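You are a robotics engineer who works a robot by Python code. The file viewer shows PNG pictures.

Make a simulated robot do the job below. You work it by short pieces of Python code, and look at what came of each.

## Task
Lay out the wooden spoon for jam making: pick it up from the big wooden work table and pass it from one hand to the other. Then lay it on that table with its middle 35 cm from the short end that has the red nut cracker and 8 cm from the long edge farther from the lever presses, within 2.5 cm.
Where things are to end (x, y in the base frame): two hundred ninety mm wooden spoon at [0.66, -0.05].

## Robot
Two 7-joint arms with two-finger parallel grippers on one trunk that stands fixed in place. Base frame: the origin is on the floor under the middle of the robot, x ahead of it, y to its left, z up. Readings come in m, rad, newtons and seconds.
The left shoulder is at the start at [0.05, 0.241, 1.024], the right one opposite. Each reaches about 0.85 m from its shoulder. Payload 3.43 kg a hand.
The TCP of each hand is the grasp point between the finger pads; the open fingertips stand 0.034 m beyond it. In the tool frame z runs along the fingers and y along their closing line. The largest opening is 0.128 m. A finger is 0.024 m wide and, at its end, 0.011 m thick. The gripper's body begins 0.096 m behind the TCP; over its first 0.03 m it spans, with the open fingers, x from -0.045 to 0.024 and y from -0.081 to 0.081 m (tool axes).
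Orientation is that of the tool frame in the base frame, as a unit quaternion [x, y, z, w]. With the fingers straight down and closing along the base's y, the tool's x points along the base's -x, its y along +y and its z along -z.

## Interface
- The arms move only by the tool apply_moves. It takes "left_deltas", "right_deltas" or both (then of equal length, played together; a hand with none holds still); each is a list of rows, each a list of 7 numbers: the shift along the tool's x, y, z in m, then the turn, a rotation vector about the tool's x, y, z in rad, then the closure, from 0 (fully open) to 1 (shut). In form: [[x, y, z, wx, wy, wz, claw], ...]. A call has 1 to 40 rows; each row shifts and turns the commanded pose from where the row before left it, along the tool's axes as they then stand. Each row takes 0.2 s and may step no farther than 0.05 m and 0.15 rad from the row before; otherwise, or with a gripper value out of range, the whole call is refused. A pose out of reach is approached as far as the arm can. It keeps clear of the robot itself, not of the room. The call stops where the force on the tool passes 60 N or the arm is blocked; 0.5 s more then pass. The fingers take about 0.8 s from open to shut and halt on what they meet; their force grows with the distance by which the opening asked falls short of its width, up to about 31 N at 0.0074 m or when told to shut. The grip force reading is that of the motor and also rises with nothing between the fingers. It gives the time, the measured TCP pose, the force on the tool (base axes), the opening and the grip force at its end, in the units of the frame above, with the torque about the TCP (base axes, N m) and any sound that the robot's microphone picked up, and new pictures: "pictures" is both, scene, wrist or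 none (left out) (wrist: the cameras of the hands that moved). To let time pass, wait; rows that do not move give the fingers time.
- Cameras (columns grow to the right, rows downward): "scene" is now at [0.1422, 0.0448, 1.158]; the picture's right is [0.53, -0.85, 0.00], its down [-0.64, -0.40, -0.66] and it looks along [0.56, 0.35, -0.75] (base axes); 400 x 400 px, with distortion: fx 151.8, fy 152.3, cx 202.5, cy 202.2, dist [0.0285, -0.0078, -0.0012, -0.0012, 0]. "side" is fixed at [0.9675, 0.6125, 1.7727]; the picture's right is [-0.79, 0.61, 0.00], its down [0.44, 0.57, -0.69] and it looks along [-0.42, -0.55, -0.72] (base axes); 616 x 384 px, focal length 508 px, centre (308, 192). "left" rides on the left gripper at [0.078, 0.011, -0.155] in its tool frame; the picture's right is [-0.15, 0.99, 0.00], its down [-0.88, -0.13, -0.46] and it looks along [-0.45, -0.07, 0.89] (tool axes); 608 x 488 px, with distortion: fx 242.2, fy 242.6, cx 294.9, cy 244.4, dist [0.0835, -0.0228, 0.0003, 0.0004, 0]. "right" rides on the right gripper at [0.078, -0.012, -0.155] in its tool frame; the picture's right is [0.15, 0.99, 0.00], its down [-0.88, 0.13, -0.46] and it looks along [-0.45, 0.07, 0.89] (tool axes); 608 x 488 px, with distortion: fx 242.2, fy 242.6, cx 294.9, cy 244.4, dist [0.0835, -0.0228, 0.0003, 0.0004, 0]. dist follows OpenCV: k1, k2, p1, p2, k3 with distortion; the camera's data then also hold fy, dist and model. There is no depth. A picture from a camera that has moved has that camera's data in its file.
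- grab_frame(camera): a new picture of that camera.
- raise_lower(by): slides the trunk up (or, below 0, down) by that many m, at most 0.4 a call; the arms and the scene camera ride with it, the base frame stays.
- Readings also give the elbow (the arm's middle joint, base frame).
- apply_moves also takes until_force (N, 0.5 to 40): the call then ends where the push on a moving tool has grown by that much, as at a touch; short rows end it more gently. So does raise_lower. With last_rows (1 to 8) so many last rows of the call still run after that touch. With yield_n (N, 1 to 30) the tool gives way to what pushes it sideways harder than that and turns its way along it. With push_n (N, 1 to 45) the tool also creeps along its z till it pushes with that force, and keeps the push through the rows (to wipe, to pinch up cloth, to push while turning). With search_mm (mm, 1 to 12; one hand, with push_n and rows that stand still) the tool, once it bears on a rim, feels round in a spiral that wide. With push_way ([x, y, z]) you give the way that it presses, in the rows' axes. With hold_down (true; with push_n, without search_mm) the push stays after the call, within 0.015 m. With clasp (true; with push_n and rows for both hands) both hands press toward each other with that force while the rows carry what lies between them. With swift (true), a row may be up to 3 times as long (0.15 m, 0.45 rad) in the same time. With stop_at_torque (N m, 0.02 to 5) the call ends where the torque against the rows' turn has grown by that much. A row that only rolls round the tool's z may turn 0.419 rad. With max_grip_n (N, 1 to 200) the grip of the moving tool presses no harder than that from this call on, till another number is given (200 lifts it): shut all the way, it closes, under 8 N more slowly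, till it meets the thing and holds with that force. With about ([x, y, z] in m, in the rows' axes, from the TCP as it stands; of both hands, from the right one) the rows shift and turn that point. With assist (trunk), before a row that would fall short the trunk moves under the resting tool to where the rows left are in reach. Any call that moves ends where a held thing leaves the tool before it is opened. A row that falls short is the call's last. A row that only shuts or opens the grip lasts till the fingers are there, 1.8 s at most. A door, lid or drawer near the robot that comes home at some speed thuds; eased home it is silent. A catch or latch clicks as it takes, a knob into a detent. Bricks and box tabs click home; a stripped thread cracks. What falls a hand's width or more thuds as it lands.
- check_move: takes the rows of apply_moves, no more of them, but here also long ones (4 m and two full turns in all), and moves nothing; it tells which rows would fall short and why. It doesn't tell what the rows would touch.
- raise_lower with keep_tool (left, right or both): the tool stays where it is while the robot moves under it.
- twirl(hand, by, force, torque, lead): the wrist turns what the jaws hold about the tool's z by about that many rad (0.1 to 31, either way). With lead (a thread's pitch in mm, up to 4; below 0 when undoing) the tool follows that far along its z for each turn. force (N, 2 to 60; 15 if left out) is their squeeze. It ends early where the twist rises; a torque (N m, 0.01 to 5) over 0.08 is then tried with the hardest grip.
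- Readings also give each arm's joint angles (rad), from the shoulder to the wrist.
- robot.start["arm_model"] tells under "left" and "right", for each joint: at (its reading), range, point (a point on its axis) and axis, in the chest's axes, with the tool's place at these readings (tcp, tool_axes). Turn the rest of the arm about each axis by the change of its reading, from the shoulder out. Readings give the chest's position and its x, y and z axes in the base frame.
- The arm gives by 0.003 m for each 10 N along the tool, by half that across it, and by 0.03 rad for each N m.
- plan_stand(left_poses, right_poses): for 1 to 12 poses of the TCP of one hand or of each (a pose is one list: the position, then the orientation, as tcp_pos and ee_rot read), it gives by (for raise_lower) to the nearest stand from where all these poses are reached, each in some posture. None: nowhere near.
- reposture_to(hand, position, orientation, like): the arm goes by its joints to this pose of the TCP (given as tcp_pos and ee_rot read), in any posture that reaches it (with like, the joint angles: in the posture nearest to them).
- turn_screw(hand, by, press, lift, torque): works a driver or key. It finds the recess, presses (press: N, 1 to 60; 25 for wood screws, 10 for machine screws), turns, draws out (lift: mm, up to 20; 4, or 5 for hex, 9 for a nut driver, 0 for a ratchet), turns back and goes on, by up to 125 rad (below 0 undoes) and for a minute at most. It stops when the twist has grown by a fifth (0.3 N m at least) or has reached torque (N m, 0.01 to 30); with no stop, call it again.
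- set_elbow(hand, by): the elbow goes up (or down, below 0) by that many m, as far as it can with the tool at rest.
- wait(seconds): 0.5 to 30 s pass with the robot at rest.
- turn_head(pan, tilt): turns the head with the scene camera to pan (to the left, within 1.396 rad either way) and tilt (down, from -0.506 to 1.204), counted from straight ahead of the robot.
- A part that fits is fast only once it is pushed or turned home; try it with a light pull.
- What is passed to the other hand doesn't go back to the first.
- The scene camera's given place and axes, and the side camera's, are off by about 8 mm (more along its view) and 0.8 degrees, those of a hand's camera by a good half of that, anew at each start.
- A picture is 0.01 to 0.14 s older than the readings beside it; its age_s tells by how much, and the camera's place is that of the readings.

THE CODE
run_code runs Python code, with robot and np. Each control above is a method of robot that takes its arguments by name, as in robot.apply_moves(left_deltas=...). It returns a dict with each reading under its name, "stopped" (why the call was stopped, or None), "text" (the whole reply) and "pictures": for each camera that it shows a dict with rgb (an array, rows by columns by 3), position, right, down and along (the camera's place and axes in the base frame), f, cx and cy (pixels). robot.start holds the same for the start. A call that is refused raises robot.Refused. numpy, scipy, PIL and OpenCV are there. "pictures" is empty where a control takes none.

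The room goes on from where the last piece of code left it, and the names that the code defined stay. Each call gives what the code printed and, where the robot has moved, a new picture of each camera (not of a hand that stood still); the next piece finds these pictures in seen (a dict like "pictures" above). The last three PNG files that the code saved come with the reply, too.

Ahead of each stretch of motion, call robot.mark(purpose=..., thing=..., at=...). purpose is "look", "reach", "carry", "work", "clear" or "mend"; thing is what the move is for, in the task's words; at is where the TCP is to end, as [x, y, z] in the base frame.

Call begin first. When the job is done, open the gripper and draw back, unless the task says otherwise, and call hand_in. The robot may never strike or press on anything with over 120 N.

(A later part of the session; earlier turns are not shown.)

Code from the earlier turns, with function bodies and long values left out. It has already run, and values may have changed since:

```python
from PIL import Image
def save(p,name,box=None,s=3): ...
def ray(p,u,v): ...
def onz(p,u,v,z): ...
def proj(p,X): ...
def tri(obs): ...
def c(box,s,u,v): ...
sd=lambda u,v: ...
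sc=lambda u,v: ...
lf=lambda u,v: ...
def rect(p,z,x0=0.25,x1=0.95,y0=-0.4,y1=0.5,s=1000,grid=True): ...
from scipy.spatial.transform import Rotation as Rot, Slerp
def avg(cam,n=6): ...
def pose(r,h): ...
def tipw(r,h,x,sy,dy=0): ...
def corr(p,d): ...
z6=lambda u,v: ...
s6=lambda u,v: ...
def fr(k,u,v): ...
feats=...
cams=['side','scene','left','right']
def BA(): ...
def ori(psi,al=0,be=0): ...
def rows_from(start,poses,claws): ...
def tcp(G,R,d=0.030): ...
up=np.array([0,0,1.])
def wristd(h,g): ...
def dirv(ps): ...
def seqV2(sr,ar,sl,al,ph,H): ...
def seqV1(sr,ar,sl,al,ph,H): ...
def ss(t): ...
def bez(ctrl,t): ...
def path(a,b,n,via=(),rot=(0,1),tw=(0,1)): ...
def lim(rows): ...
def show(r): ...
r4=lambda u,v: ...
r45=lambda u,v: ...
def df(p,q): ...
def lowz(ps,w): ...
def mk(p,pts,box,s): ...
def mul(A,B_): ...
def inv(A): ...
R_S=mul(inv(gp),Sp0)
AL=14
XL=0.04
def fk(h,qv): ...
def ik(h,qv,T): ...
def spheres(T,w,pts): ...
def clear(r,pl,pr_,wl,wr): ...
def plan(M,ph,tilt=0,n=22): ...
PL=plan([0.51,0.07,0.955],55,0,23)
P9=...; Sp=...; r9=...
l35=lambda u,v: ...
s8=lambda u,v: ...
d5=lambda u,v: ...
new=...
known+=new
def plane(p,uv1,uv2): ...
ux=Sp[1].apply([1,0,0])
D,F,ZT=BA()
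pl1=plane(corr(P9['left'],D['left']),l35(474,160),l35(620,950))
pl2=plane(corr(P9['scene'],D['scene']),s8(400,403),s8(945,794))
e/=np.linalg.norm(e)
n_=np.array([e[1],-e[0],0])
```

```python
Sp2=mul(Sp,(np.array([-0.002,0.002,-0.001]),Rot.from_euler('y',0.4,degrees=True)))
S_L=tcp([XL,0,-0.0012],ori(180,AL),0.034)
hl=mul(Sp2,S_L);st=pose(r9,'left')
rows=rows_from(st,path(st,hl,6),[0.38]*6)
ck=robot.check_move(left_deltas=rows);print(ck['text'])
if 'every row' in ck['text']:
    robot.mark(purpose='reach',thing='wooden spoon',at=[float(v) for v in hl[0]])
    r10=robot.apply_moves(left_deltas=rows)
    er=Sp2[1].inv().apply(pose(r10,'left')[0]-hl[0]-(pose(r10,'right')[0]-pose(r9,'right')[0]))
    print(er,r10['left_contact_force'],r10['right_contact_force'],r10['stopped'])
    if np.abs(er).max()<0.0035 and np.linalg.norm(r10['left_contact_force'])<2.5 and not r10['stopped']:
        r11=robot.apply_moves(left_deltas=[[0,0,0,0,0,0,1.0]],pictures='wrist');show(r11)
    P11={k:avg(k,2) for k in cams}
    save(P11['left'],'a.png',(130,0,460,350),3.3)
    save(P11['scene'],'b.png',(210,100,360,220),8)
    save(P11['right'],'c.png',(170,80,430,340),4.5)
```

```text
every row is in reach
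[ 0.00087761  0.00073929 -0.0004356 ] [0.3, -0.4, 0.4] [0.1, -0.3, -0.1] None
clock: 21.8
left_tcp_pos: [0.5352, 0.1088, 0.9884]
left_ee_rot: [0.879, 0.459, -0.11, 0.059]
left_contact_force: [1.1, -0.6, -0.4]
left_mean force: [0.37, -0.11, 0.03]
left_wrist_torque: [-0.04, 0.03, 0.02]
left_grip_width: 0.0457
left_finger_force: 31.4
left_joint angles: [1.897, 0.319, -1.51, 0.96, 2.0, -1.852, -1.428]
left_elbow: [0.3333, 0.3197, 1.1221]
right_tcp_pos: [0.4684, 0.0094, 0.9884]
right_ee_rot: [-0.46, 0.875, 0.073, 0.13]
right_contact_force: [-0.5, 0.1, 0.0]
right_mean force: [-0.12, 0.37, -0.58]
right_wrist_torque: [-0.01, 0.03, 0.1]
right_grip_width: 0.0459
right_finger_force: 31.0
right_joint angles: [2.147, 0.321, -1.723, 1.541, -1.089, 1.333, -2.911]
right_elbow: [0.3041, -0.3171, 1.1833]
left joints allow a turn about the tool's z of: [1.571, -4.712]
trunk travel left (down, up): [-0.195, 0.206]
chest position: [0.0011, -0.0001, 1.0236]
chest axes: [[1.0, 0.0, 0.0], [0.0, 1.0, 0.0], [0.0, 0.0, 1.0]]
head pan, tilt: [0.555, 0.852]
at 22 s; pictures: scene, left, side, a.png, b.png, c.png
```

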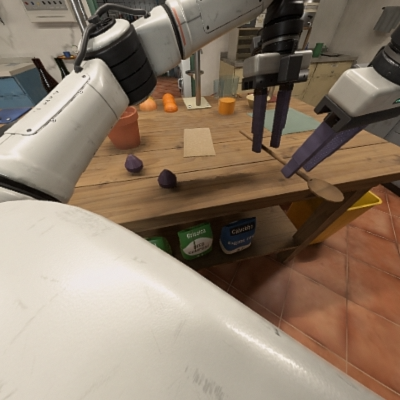

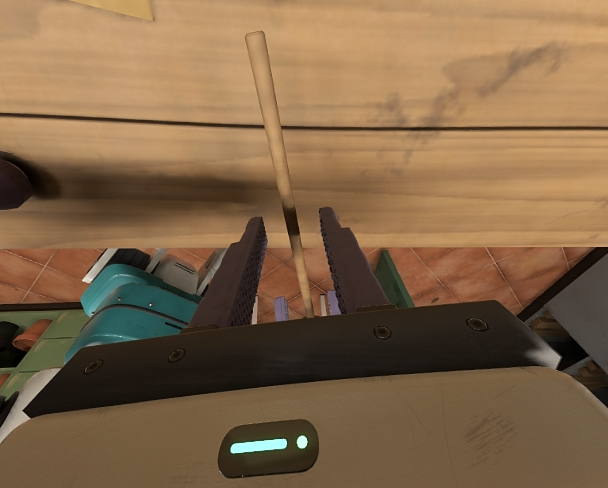

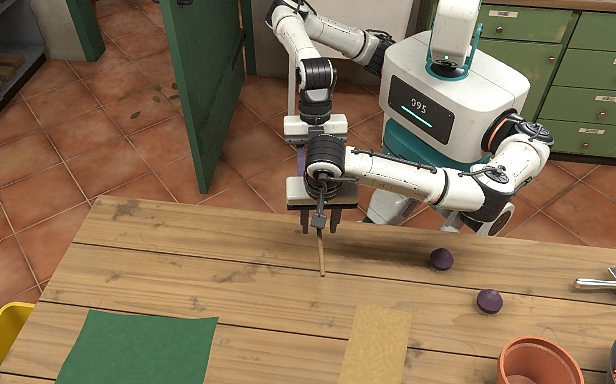

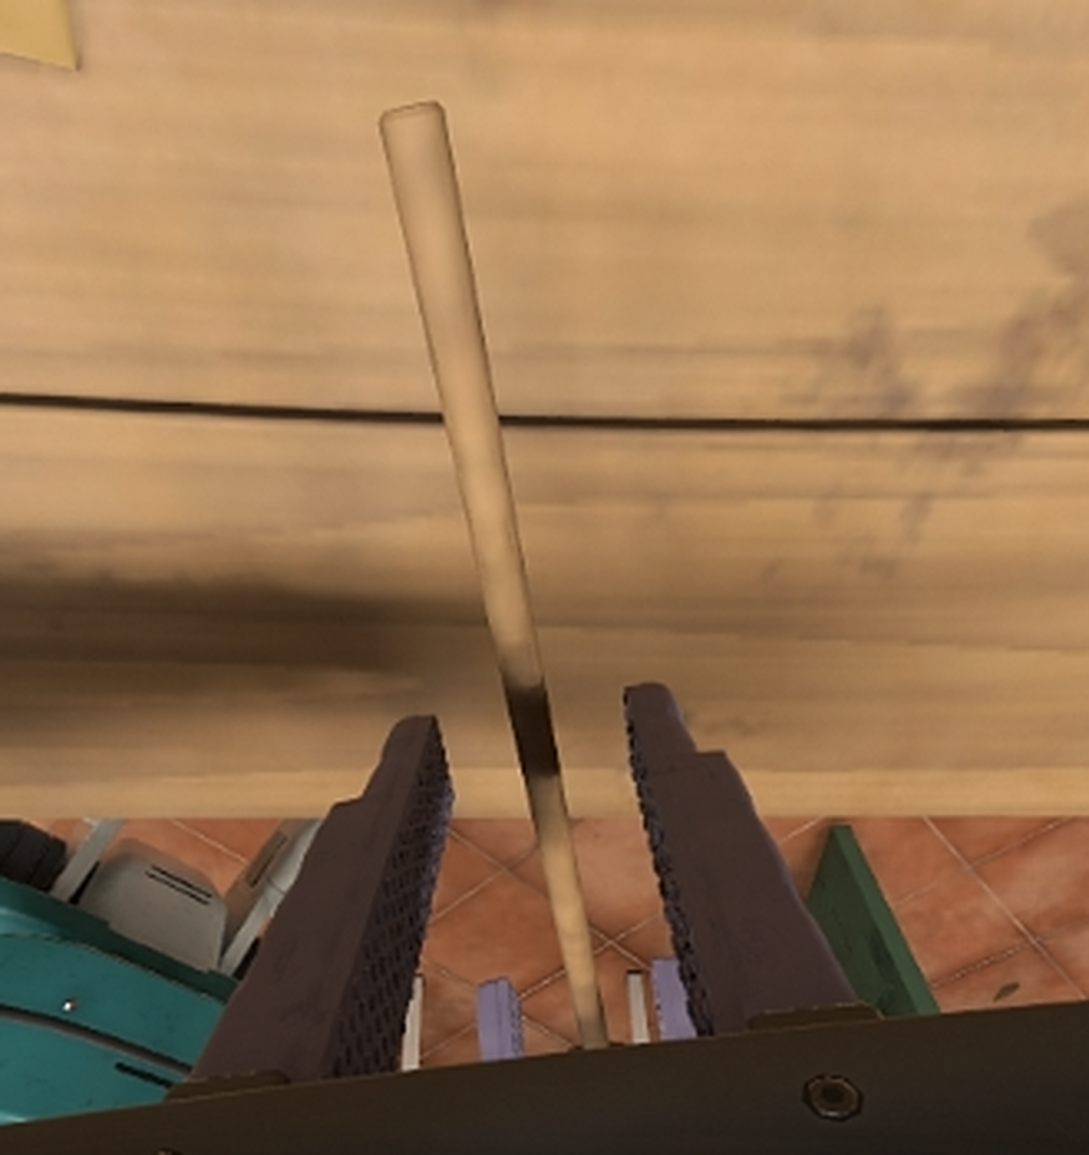

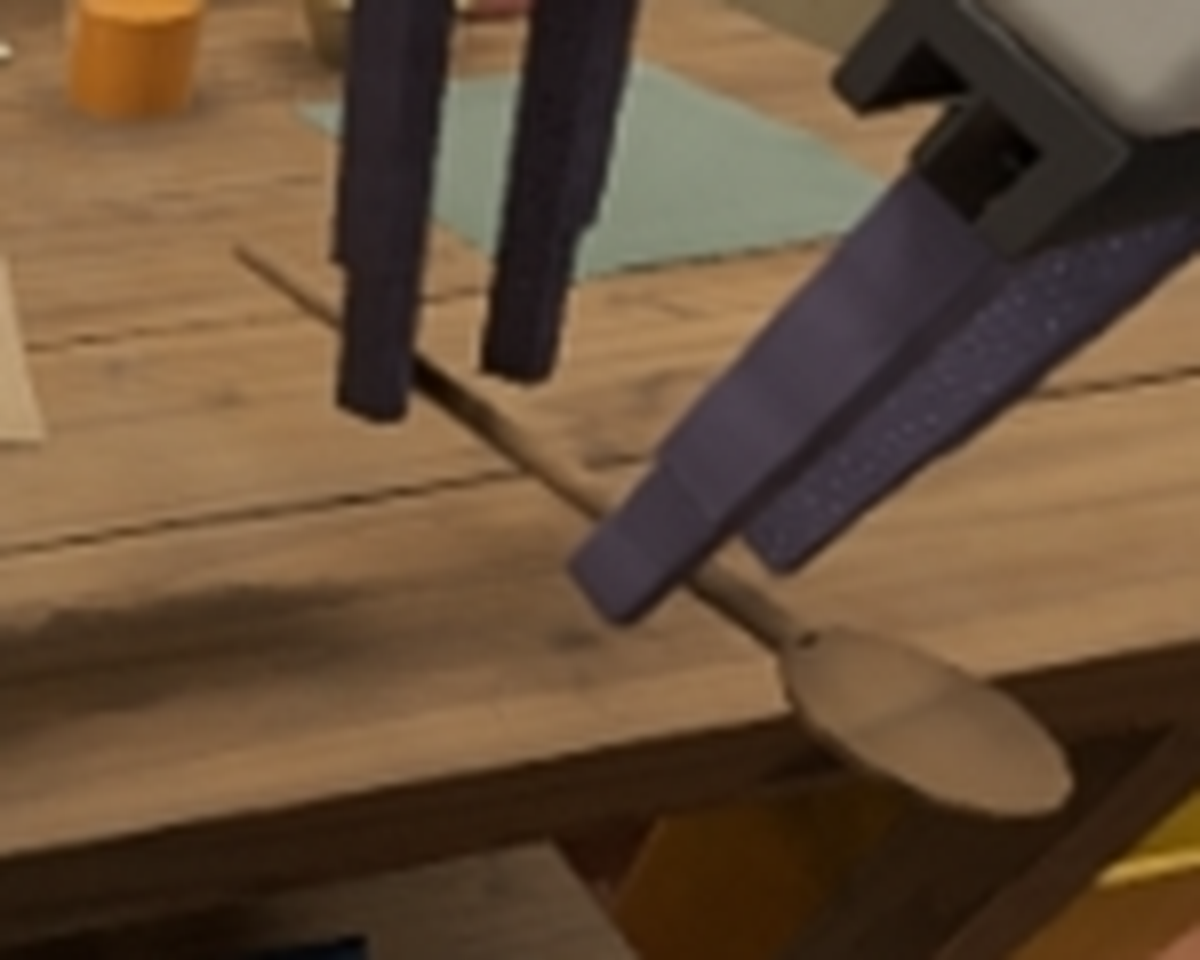

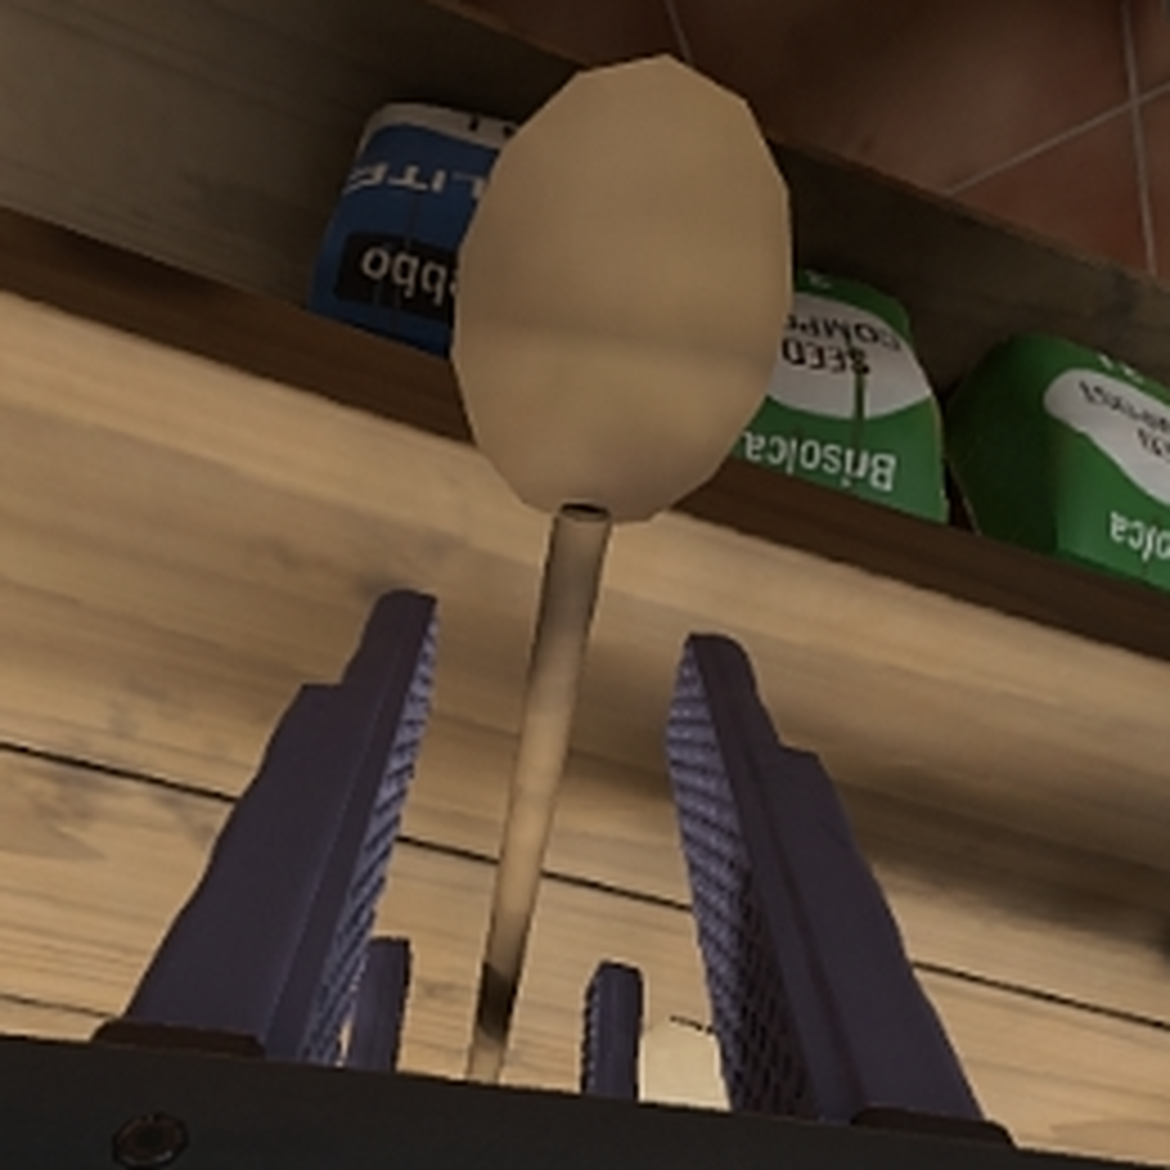

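```python
L_S=mul(inv(pose(r11,'left')),Sp2);S_L2=inv(L_S)
print('left tip in spoon',S_L2[0]+S_L2[1].apply([0,0,.034]),lowz(S_L2,0.046))
st=pose(r11,'right');away=(np.array([0.37,-0.20,1.07]),ori(20,12));n=12
pp=path(st,away,n,via=[st[0]-st[1].apply([0,0,0.09])],rot=(0.2,1))
cl=[0.4*(1-ss((i+1)/6)) for i in range(n)]
rows=[[0,0,0,0,0,0,0.4]]+rows_from(st,pp,cl)
print(lim(rows),clear(r11,[pose(r11,'left')]*n,pp,[.046]*n,[.128]*n))
for p_ in pp[:5]: print(Sp2[1].inv().apply(p_[0]+p_[1].apply([0,0,.034])-Sp2[0]).round(3))
ck=robot.check_move(right_deltas=rows);print(ck['text'])
if 'every row' in ck['text']:
    robot.mark(purpose='clear',thing='wooden spoon',at=[float(v) for v in away[0]])
    r12=robot.apply_moves(right_deltas=rows);show(r12)
    P12={k:avg(k,2) for k in cams}
    save(P12['left'],'a.png',(130,0,460,350),3.3)
    save(P12['scene'],'b.png',(210,100,360,220),8)
    save(P12['right'],'c.png',None,2.5)
```

```text
left tip in spoon [4.10964237e-02 4.15183672e-04 6.54422108e-05] -0.0031604033541876644
(np.float64(0.0351), np.float64(0.0971)) (array([0.076, 0.08 , 0.09 , 0.105, 0.126, 0.149, 0.174, 0.199, 0.225,
       0.248, 0.265, 0.272]), array([ 1.9 ,  0.32, -1.51,  0.96,  2.  , -1.86, -1.43]), array([ 2.53,  0.85, -1.78,  1.88, -0.95,  1.71, -2.43]))
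[-0.061 -0.002  0.003]
[-0.065 -0.002  0.012]
[-0.073 -0.003  0.024]
[-0.086 -0.005  0.038]
[-0.106 -0.008  0.051]
every row is in reach
clock: 25.3
left_tcp_pos: [0.5351, 0.1089, 0.9882]
left_ee_rot: [0.879, 0.459, -0.11, 0.059]
left_contact_force: [0.0, -0.2, -0.6]
left_wrist_torque: [0.01, -0.02, 0.03]
left_grip_width: 0.0457
left_finger_force: 31.0
left_joint angles: [1.899, 0.319, -1.51, 0.958, 2.0, -1.854, -1.428]
left_elbow: [0.3344, 0.319, 1.1202]
right_tcp_pos: [0.37, -0.2002, 1.0685]
right_ee_rot: [-0.173, 0.979, 0.019, 0.107]
right_contact_force: [0.7, -0.3, -0.8]
right_wrist_torque: [0.01, -0.04, 0.01]
right_grip_width: 0.1277
right_finger_force: 0.1
right_joint angles: [2.543, 0.859, -1.794, 1.904, -0.946, 1.691, -2.435]
right_elbow: [0.1758, -0.4625, 1.2]
right joints allow a turn about the tool's z of: [5.585, -0.698]
trunk travel left (down, up): [-0.195, 0.206]
chest position: [0.0007, -0.0002, 1.0237]
chest axes: [[1.0, 0.0, -0.0001], [0.0, 1.0, 0.0], [0.0001, 0.0, 1.0]]
head pan, tilt: [0.555, 0.852]
at 25 s; pictures: scene, right, side, a.png, b.png, c.png
```

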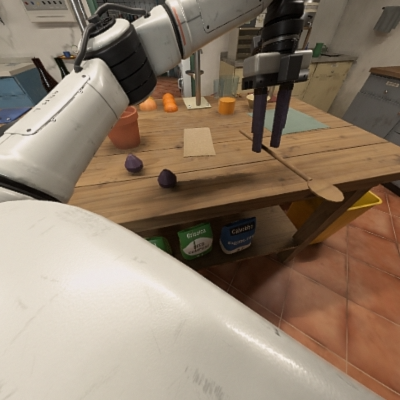

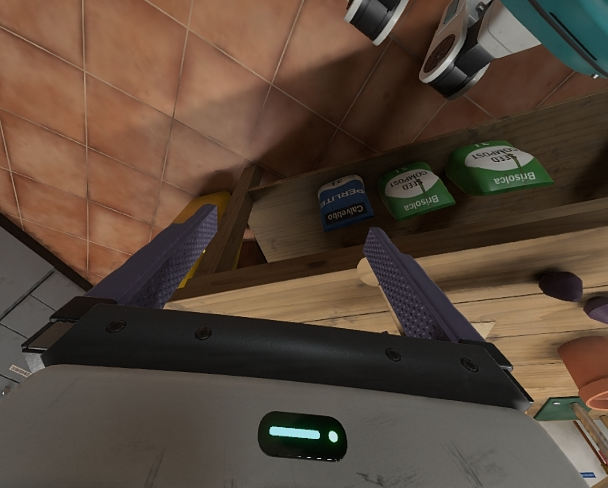

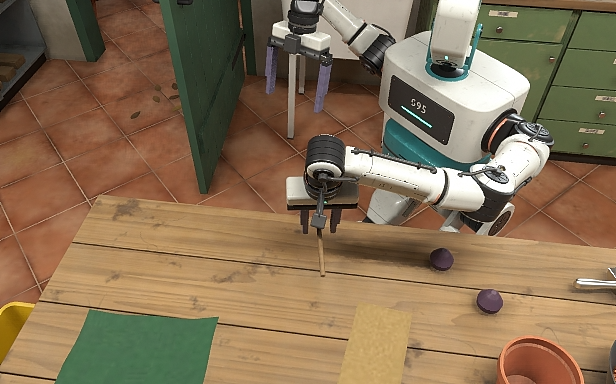

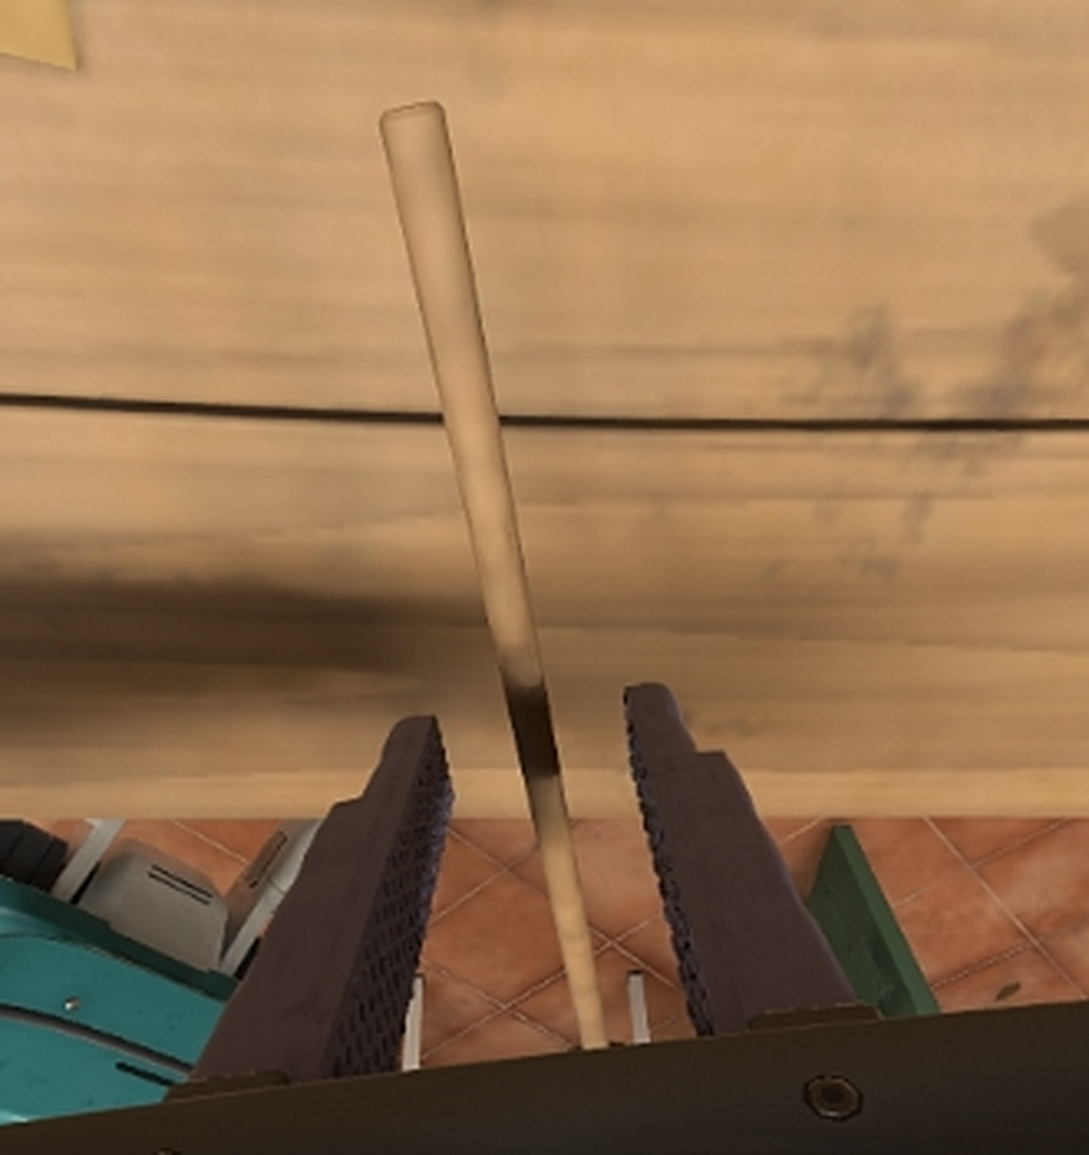

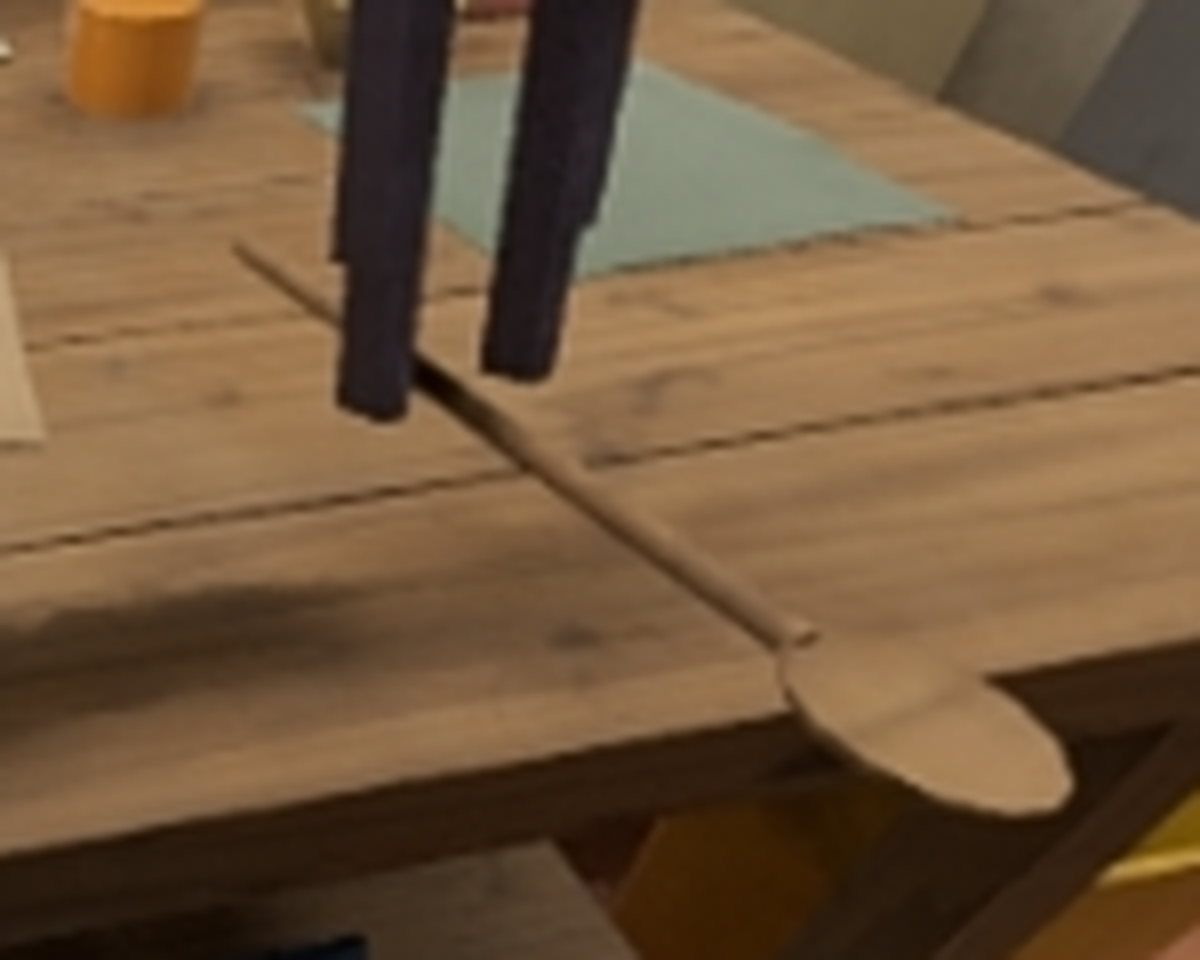

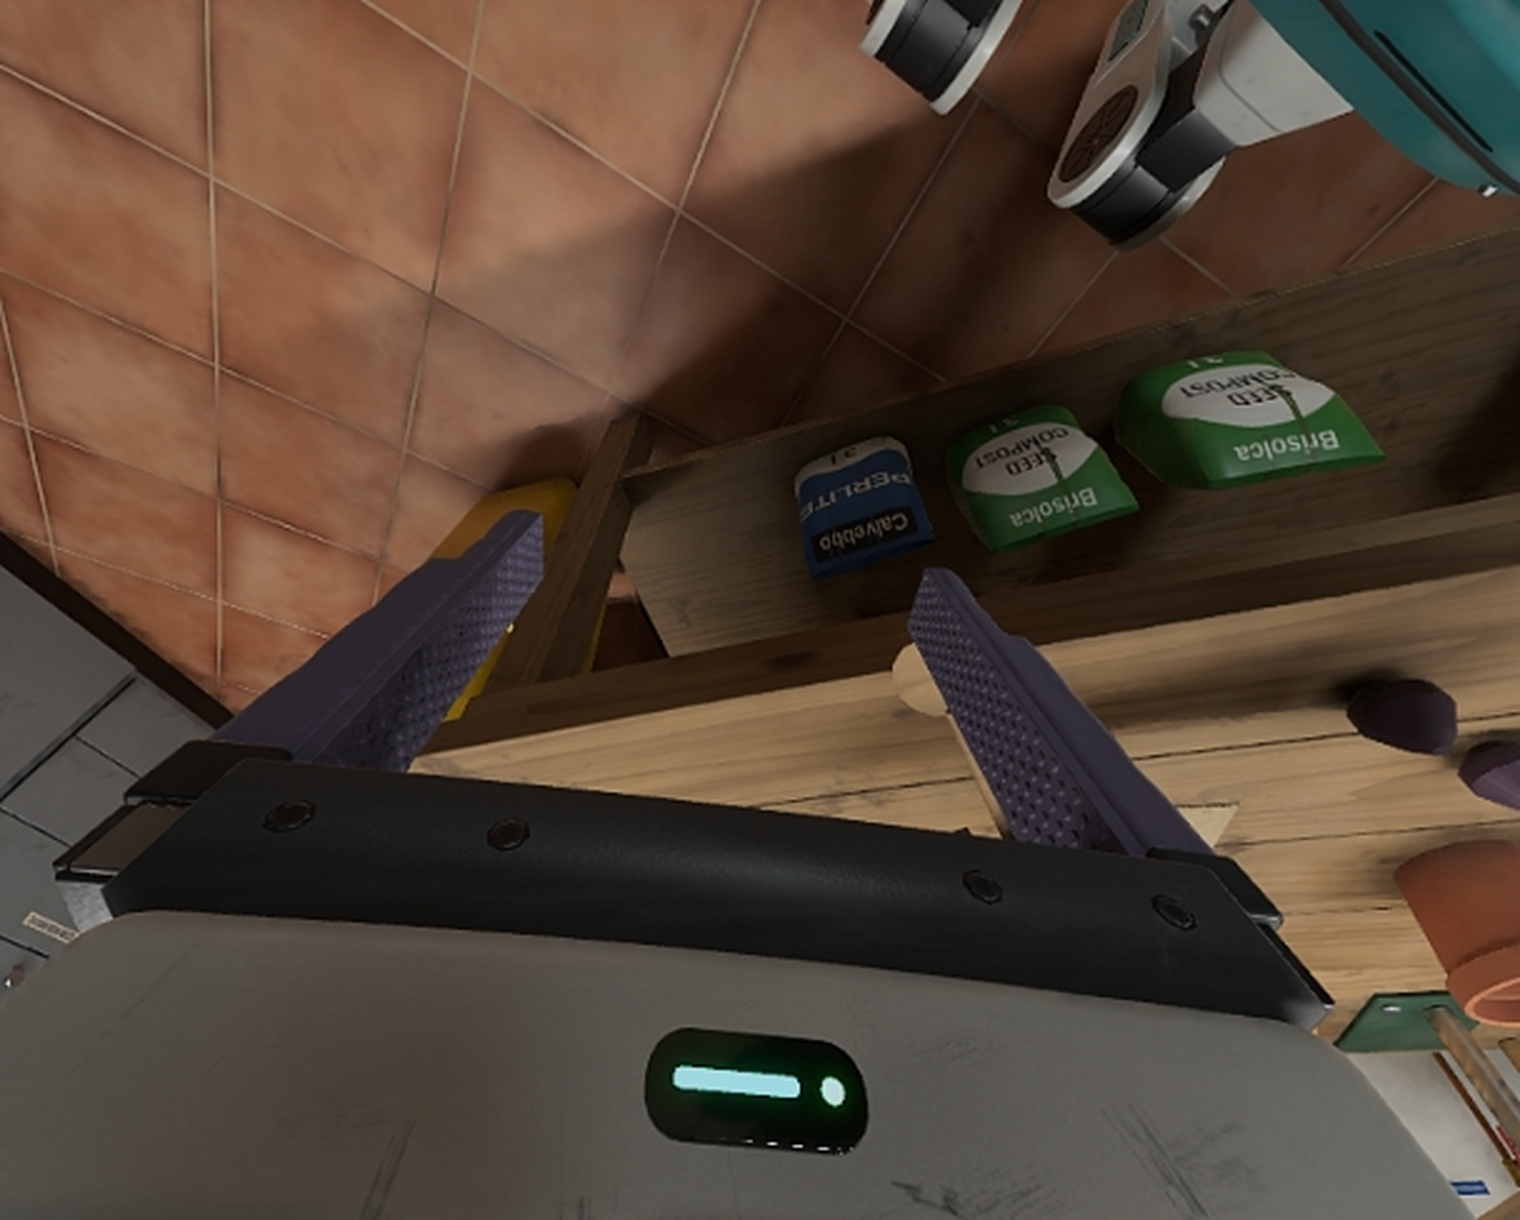

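```python
GOAL=np.array([0.658,-0.046,0.885])
SpG=(GOAL,Rot.from_euler('z',135.3,degrees=True)*Rot.from_euler('y',0.2,degrees=True))
pl=mul(SpG,S_L2);ab=(pl[0]+0.009*up,pl[1]);st=pose(r12,'left');n=17
pp=path(st,ab,n,via=[ab[0]+0.05*up],rot=(0,0.92))
rows=rows_from(st,pp,[1]*n)
print(lim(rows),wristd('left',pl),clear(r12,pp,[pose(r12,'right')]*n,[.046]*n,[.128]*n))
print([round(min(mul(mul(p_,L_S),(np.array([x,0,0.]),Rot.identity()))[0][2] for x in(-.16,.16)),3) for p_ in pp])
ck=robot.check_move(left_deltas=rows+rows_from(ab,[pl],[1]));print(ck['text'])
if 'every row' in ck['text']:
    robot.mark(purpose='carry',thing='wooden spoon',at=[float(v) for v in pl[0]])
    r13=robot.apply_moves(left_deltas=rows)
    cur=pose(r13,'left');Sn=mul(cur,L_S);print(Sn[0],Sn[1].as_euler('ZYX',degrees=True),r13['left_contact_force'],r13['left_grip_width'],r13['stopped'])
    if not r13['stopped'] and r13['left_grip_width']>0.04 and r13['left_contact_force'][2]<2:
        tgt=pl[0]-0.0012*up;m=6
        dv=(cur[1].inv()*pl[1]).as_rotvec()
        pp=[(cur[0]+(tgt-cur[0])*(i+1)/m,cur[1]*Rot.from_rotvec(dv*min(1,(i+1)/4))) for i in range(m)]
        r14=robot.apply_moves(left_deltas=rows_from(cur,pp,[1]*m),until_force=2.5,pictures='wrist');show(r14)
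        Sn=mul(pose(r14,'left'),L_S);print(Sn[0],Sn[1].as_euler('ZYX',degrees=True),lowz(pose(r14,'left'),0.046))
    P14={k:avg(k,2) for k in cams}
    save(P14['left'],'a.png',(130,0,460,350),3.3)
    save(P14['scene'],'b.png',(260,120,400,200),9)
    im=[rect(corr(P14[k],D[k]),0.887,0.50,0.90,-0.38,0.12,1700) for k in ['left','side']]
    Image.fromarray(np.hstack(im)).save('c.png')
```

```text
(np.float64(0.0176), np.float64(0.1341)) 0.583 (array([0.271, 0.269, 0.266, 0.262, 0.252, 0.238, 0.225, 0.213, 0.203,
       0.196, 0.192, 0.189, 0.187, 0.186, 0.185, 0.185, 0.185]), array([ 1.87, -0.03, -1.7 ,  0.7 ,  1.87, -1.46, -0.04]), array([ 2.54,  0.85, -1.79,  1.9 , -0.95,  1.69, -2.44]))
[np.float64(0.954), np.float64(0.954), np.float64(0.952), np.float64(0.951), np.float64(0.948), np.float64(0.945), np.float64(0.941), np.float64(0.936), np.float64(0.931), np.float64(0.925), np.float64(0.919), np.float64(0.913), np.float64(0.907), np.float64(0.901), np.float64(0.897), np.float64(0.894), np.float64(0.893)]
every row is in reach
[ 0.65670663 -0.04642972  0.89182794] [135.19792963  -0.36545129   0.21210589] [-0.1, 0.3, 0.7] 0.0457 None
clock: 31.2
left_tcp_pos: [0.6245, -0.011, 0.9183]
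left_ee_rot: [0.376, 0.918, -0.043, 0.118]
left_contact_force: [0.5, -0.4, 1.3]
left_wrist_torque: [0.08, 0.09, 0.0]
left_grip_width: 0.0457
left_finger_force: 30.7
left_joint angles: [1.85, -0.017, -1.707, 0.733, 1.859, -1.433, -0.031]
left_elbow: [0.3491, 0.2159, 1.1039]
right_tcp_pos: [0.3702, -0.1999, 1.0684]
right_ee_rot: [-0.174, 0.979, 0.019, 0.107]
right_contact_force: [0.6, 0.1, 0.6]
right_wrist_torque: [0.01, 0.02, -0.02]
right_grip_width: 0.1277
right_finger_force: 0.1
right_joint angles: [2.541, 0.857, -1.794, 1.902, -0.948, 1.691, -2.436]
right_elbow: [0.1732, -0.4643, 1.199]
left joints allow a turn about the tool's z of: [2.967, -3.142]
trunk travel left (down, up): [-0.195, 0.206]
chest position: [0.0007, -0.0002, 1.0241]
chest axes: [[1.0, 0.0, 0.0], [0.0, 1.0, 0.0], [0.0, 0.0, 1.0]]
head pan, tilt: [0.555, 0.852]
stopped in row 6 (left hand): the force on the tool changed by as much as was asked; the commanded pose now lies on the row's line, as far along as the tool got
[ 0.66026071 -0.04532326  0.88561705] [1.35280872e+02 4.32104292e-01 1.98971119e-02] 0.8820712569496326
at 31 s; pictures: scene, left, side, a.png, b.png, c.png
```

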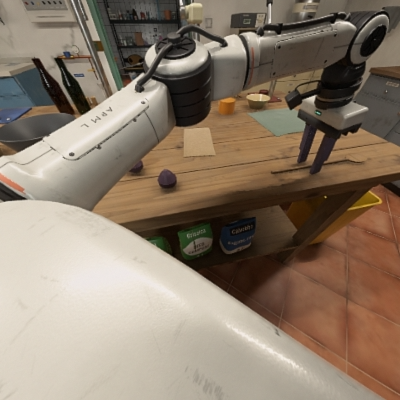

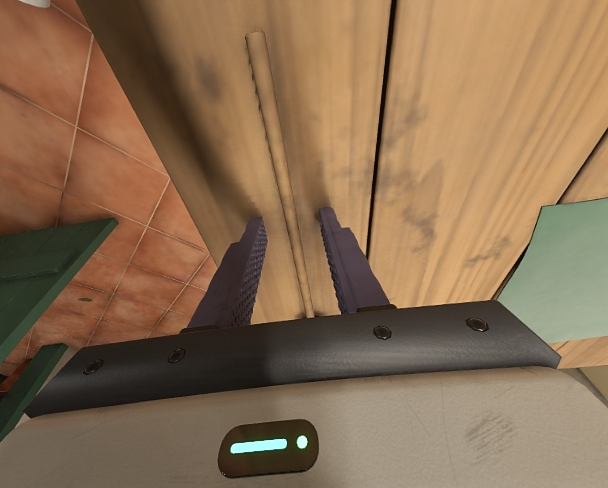

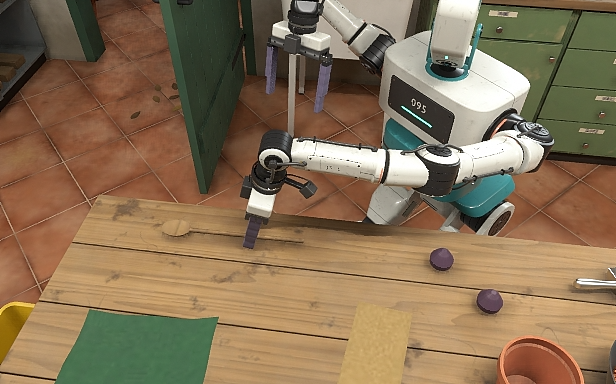

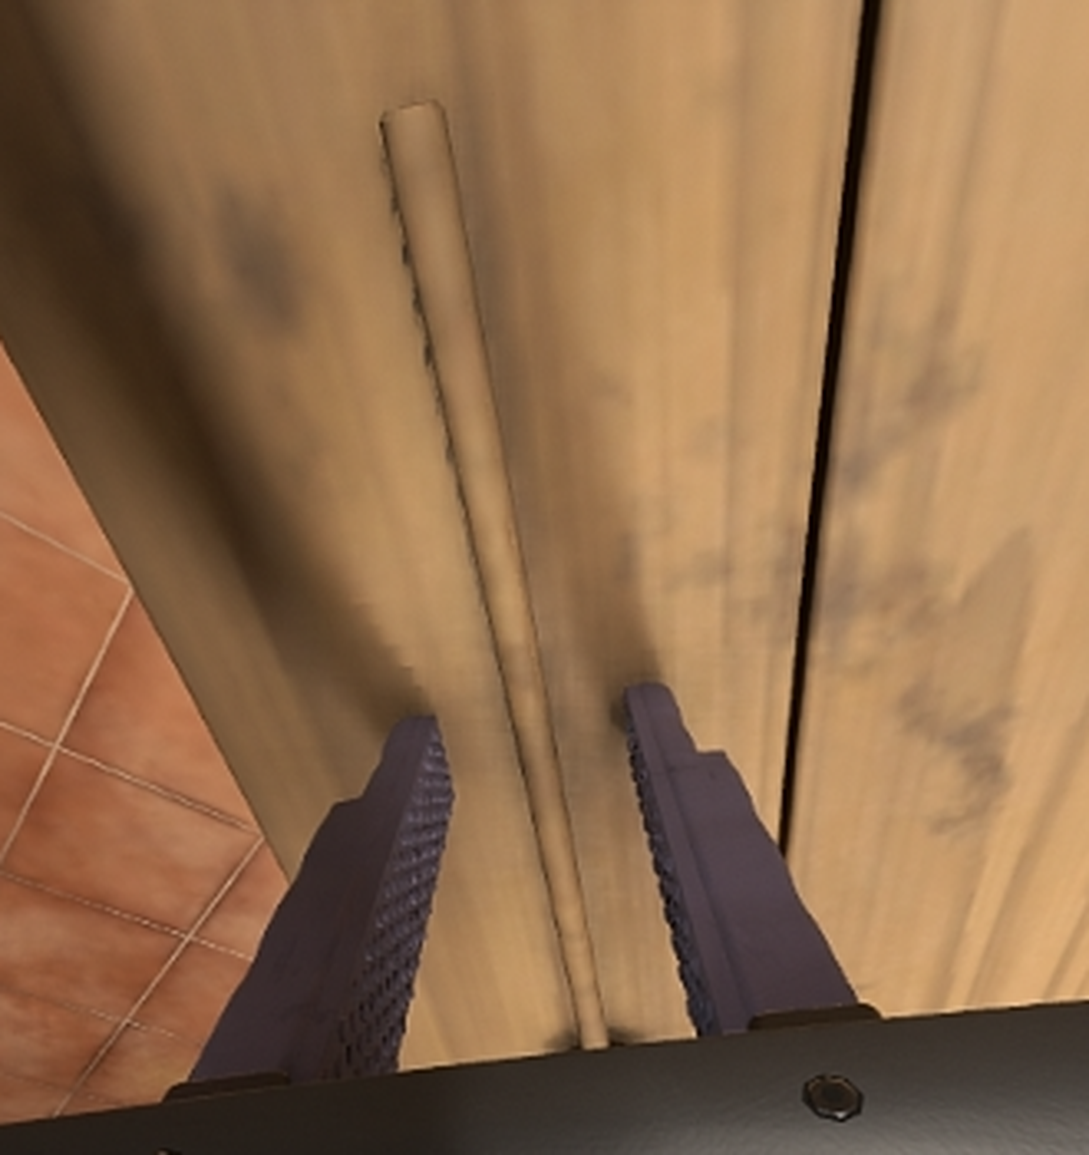

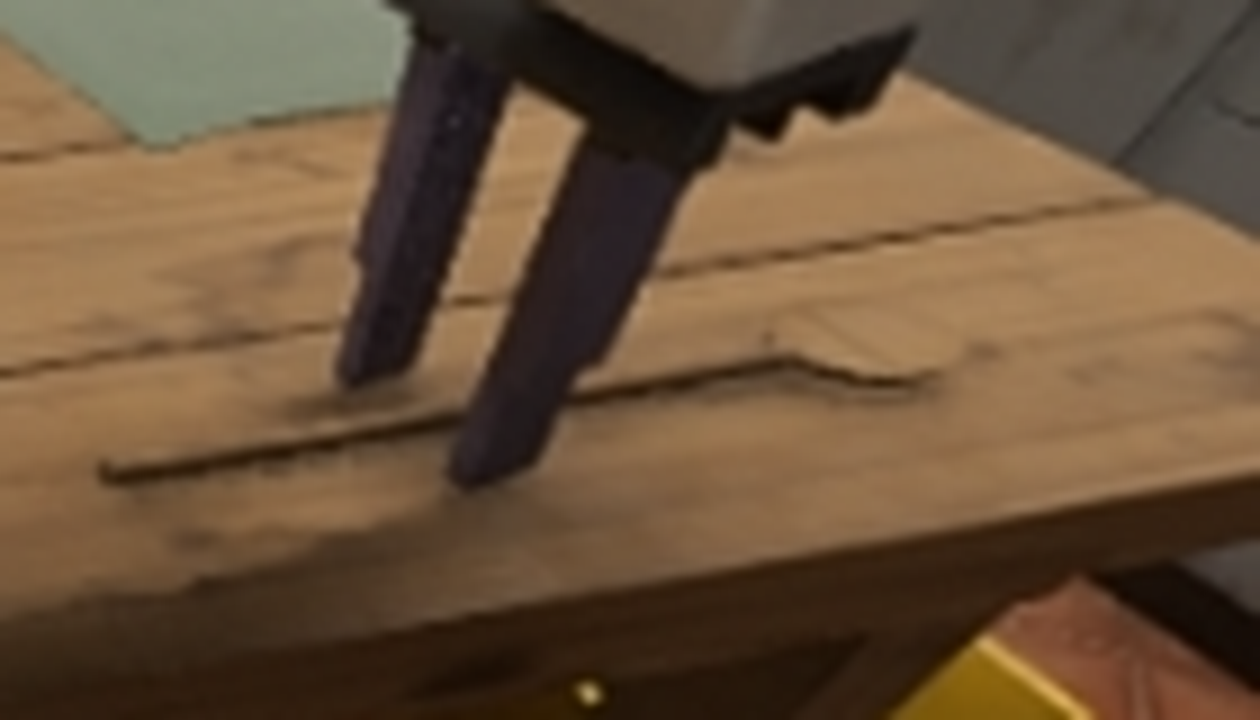

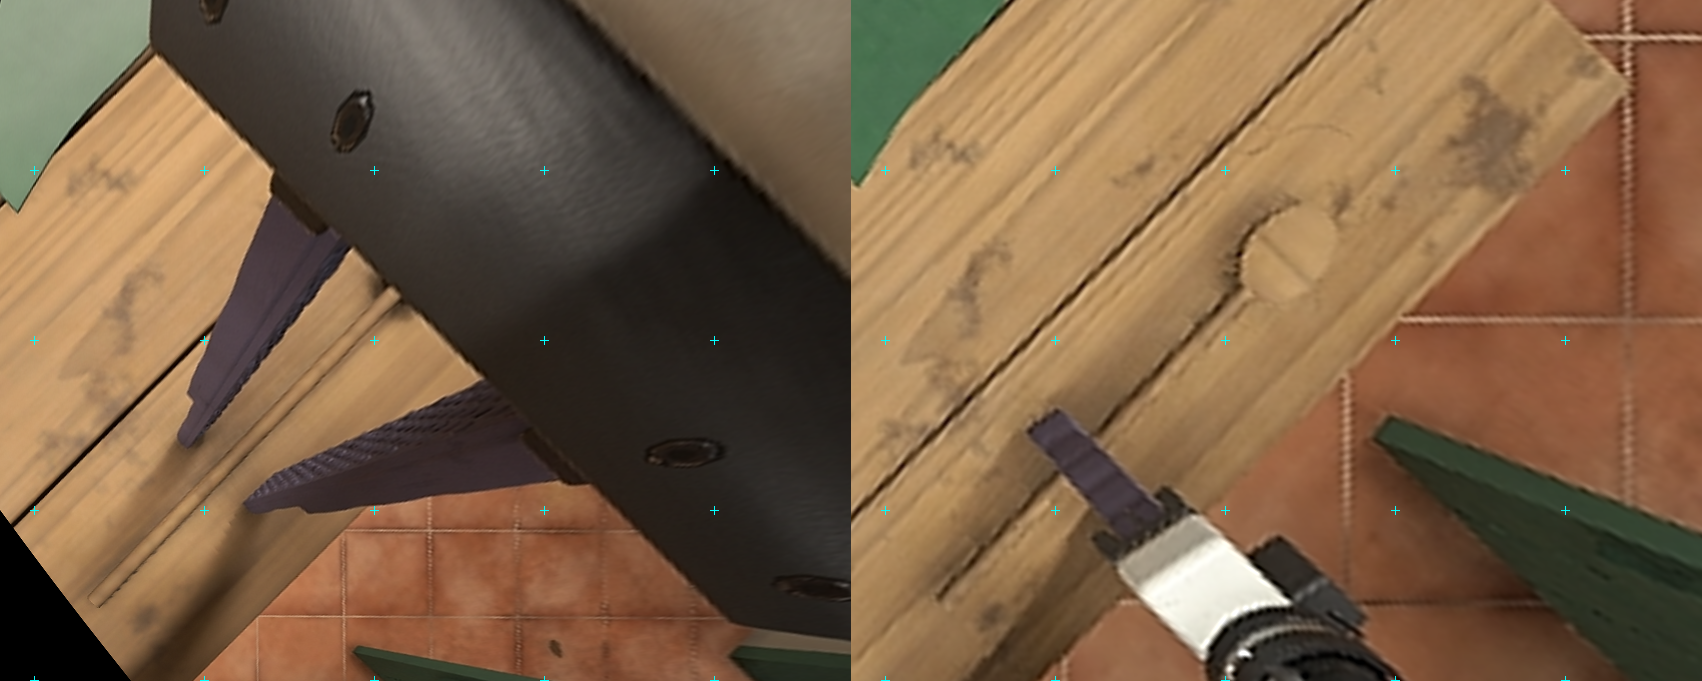

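```python
st=pose(r14,'left');away=(np.array([0.47,0.12,1.06]),ori(-35,12));n=10
pp=path(st,away,n,via=[st[0]-st[1].apply([0,0,0.10])],rot=(0.2,1))
rows=[[0,0,0,0,0,0,0.4]]+rows_from(st,pp,[0.4*(1-ss((i+1)/6)) for i in range(n)])
print(lim(rows),clear(r14,pp,[pose(r14,'right')]*n,[.128]*n,[.128]*n)[0])
ck=robot.check_move(left_deltas=rows);print(ck['text'])
if 'every row' in ck['text']:
    robot.mark(purpose='clear',thing='wooden spoon',at=[float(v) for v in away[0]])
    r15=robot.apply_moves(left_deltas=rows);show(r15)
    P15={k:avg(k,2) for k in cams}
    im=[rect(corr(P15[k],D[k]),0.887,0.50,0.90,-0.38,0.12,1700) for k in ['left','side']]
    Image.fromarray(np.hstack(im)).save('a.png')
    save(P15['side'],'b.png',(80,170,320,270),6)
```

```text
(np.float64(0.04), np.float64(0.0314)) [0.187 0.186 0.183 0.181 0.177 0.171 0.169 0.171 0.176 0.178]
every row is in reach
clock: 34.2
left_tcp_pos: [0.4674, 0.119, 1.0593]
left_ee_rot: [0.299, 0.948, -0.032, 0.101]
left_contact_force: [0.4, 0.0, -0.6]
left_wrist_torque: [-0.02, 0.0, -0.01]
left_grip_width: 0.128
left_finger_force: 0.0
left_joint angles: [2.211, 0.545, -1.607, 1.515, 2.028, -1.691, 0.417]
left_elbow: [0.2691, 0.3857, 1.1923]
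right_tcp_pos: [0.3701, -0.2, 1.0684]
right_ee_rot: [-0.173, 0.979, 0.019, 0.107]
right_contact_force: [-0.7, -0.1, 0.4]
right_wrist_torque: [0.02, 0.0, 0.01]
right_grip_width: 0.1277
right_finger_force: 0.0
right_joint angles: [2.541, 0.857, -1.794, 1.902, -0.946, 1.691, -2.436]
right_elbow: [0.1732, -0.4643, 1.199]
left joints allow a turn about the tool's z of: [3.491, -2.967]
trunk travel left (down, up): [-0.195, 0.206]
chest position: [0.0006, -0.0003, 1.0241]
chest axes: [[1.0, 0.0, 0.0001], [0.0, 1.0, 0.0001], [-0.0001, -0.0001, 1.0]]
head pan, tilt: [0.555, 0.852]
at 34 s; pictures: scene, left, side, a.png, b.png
```

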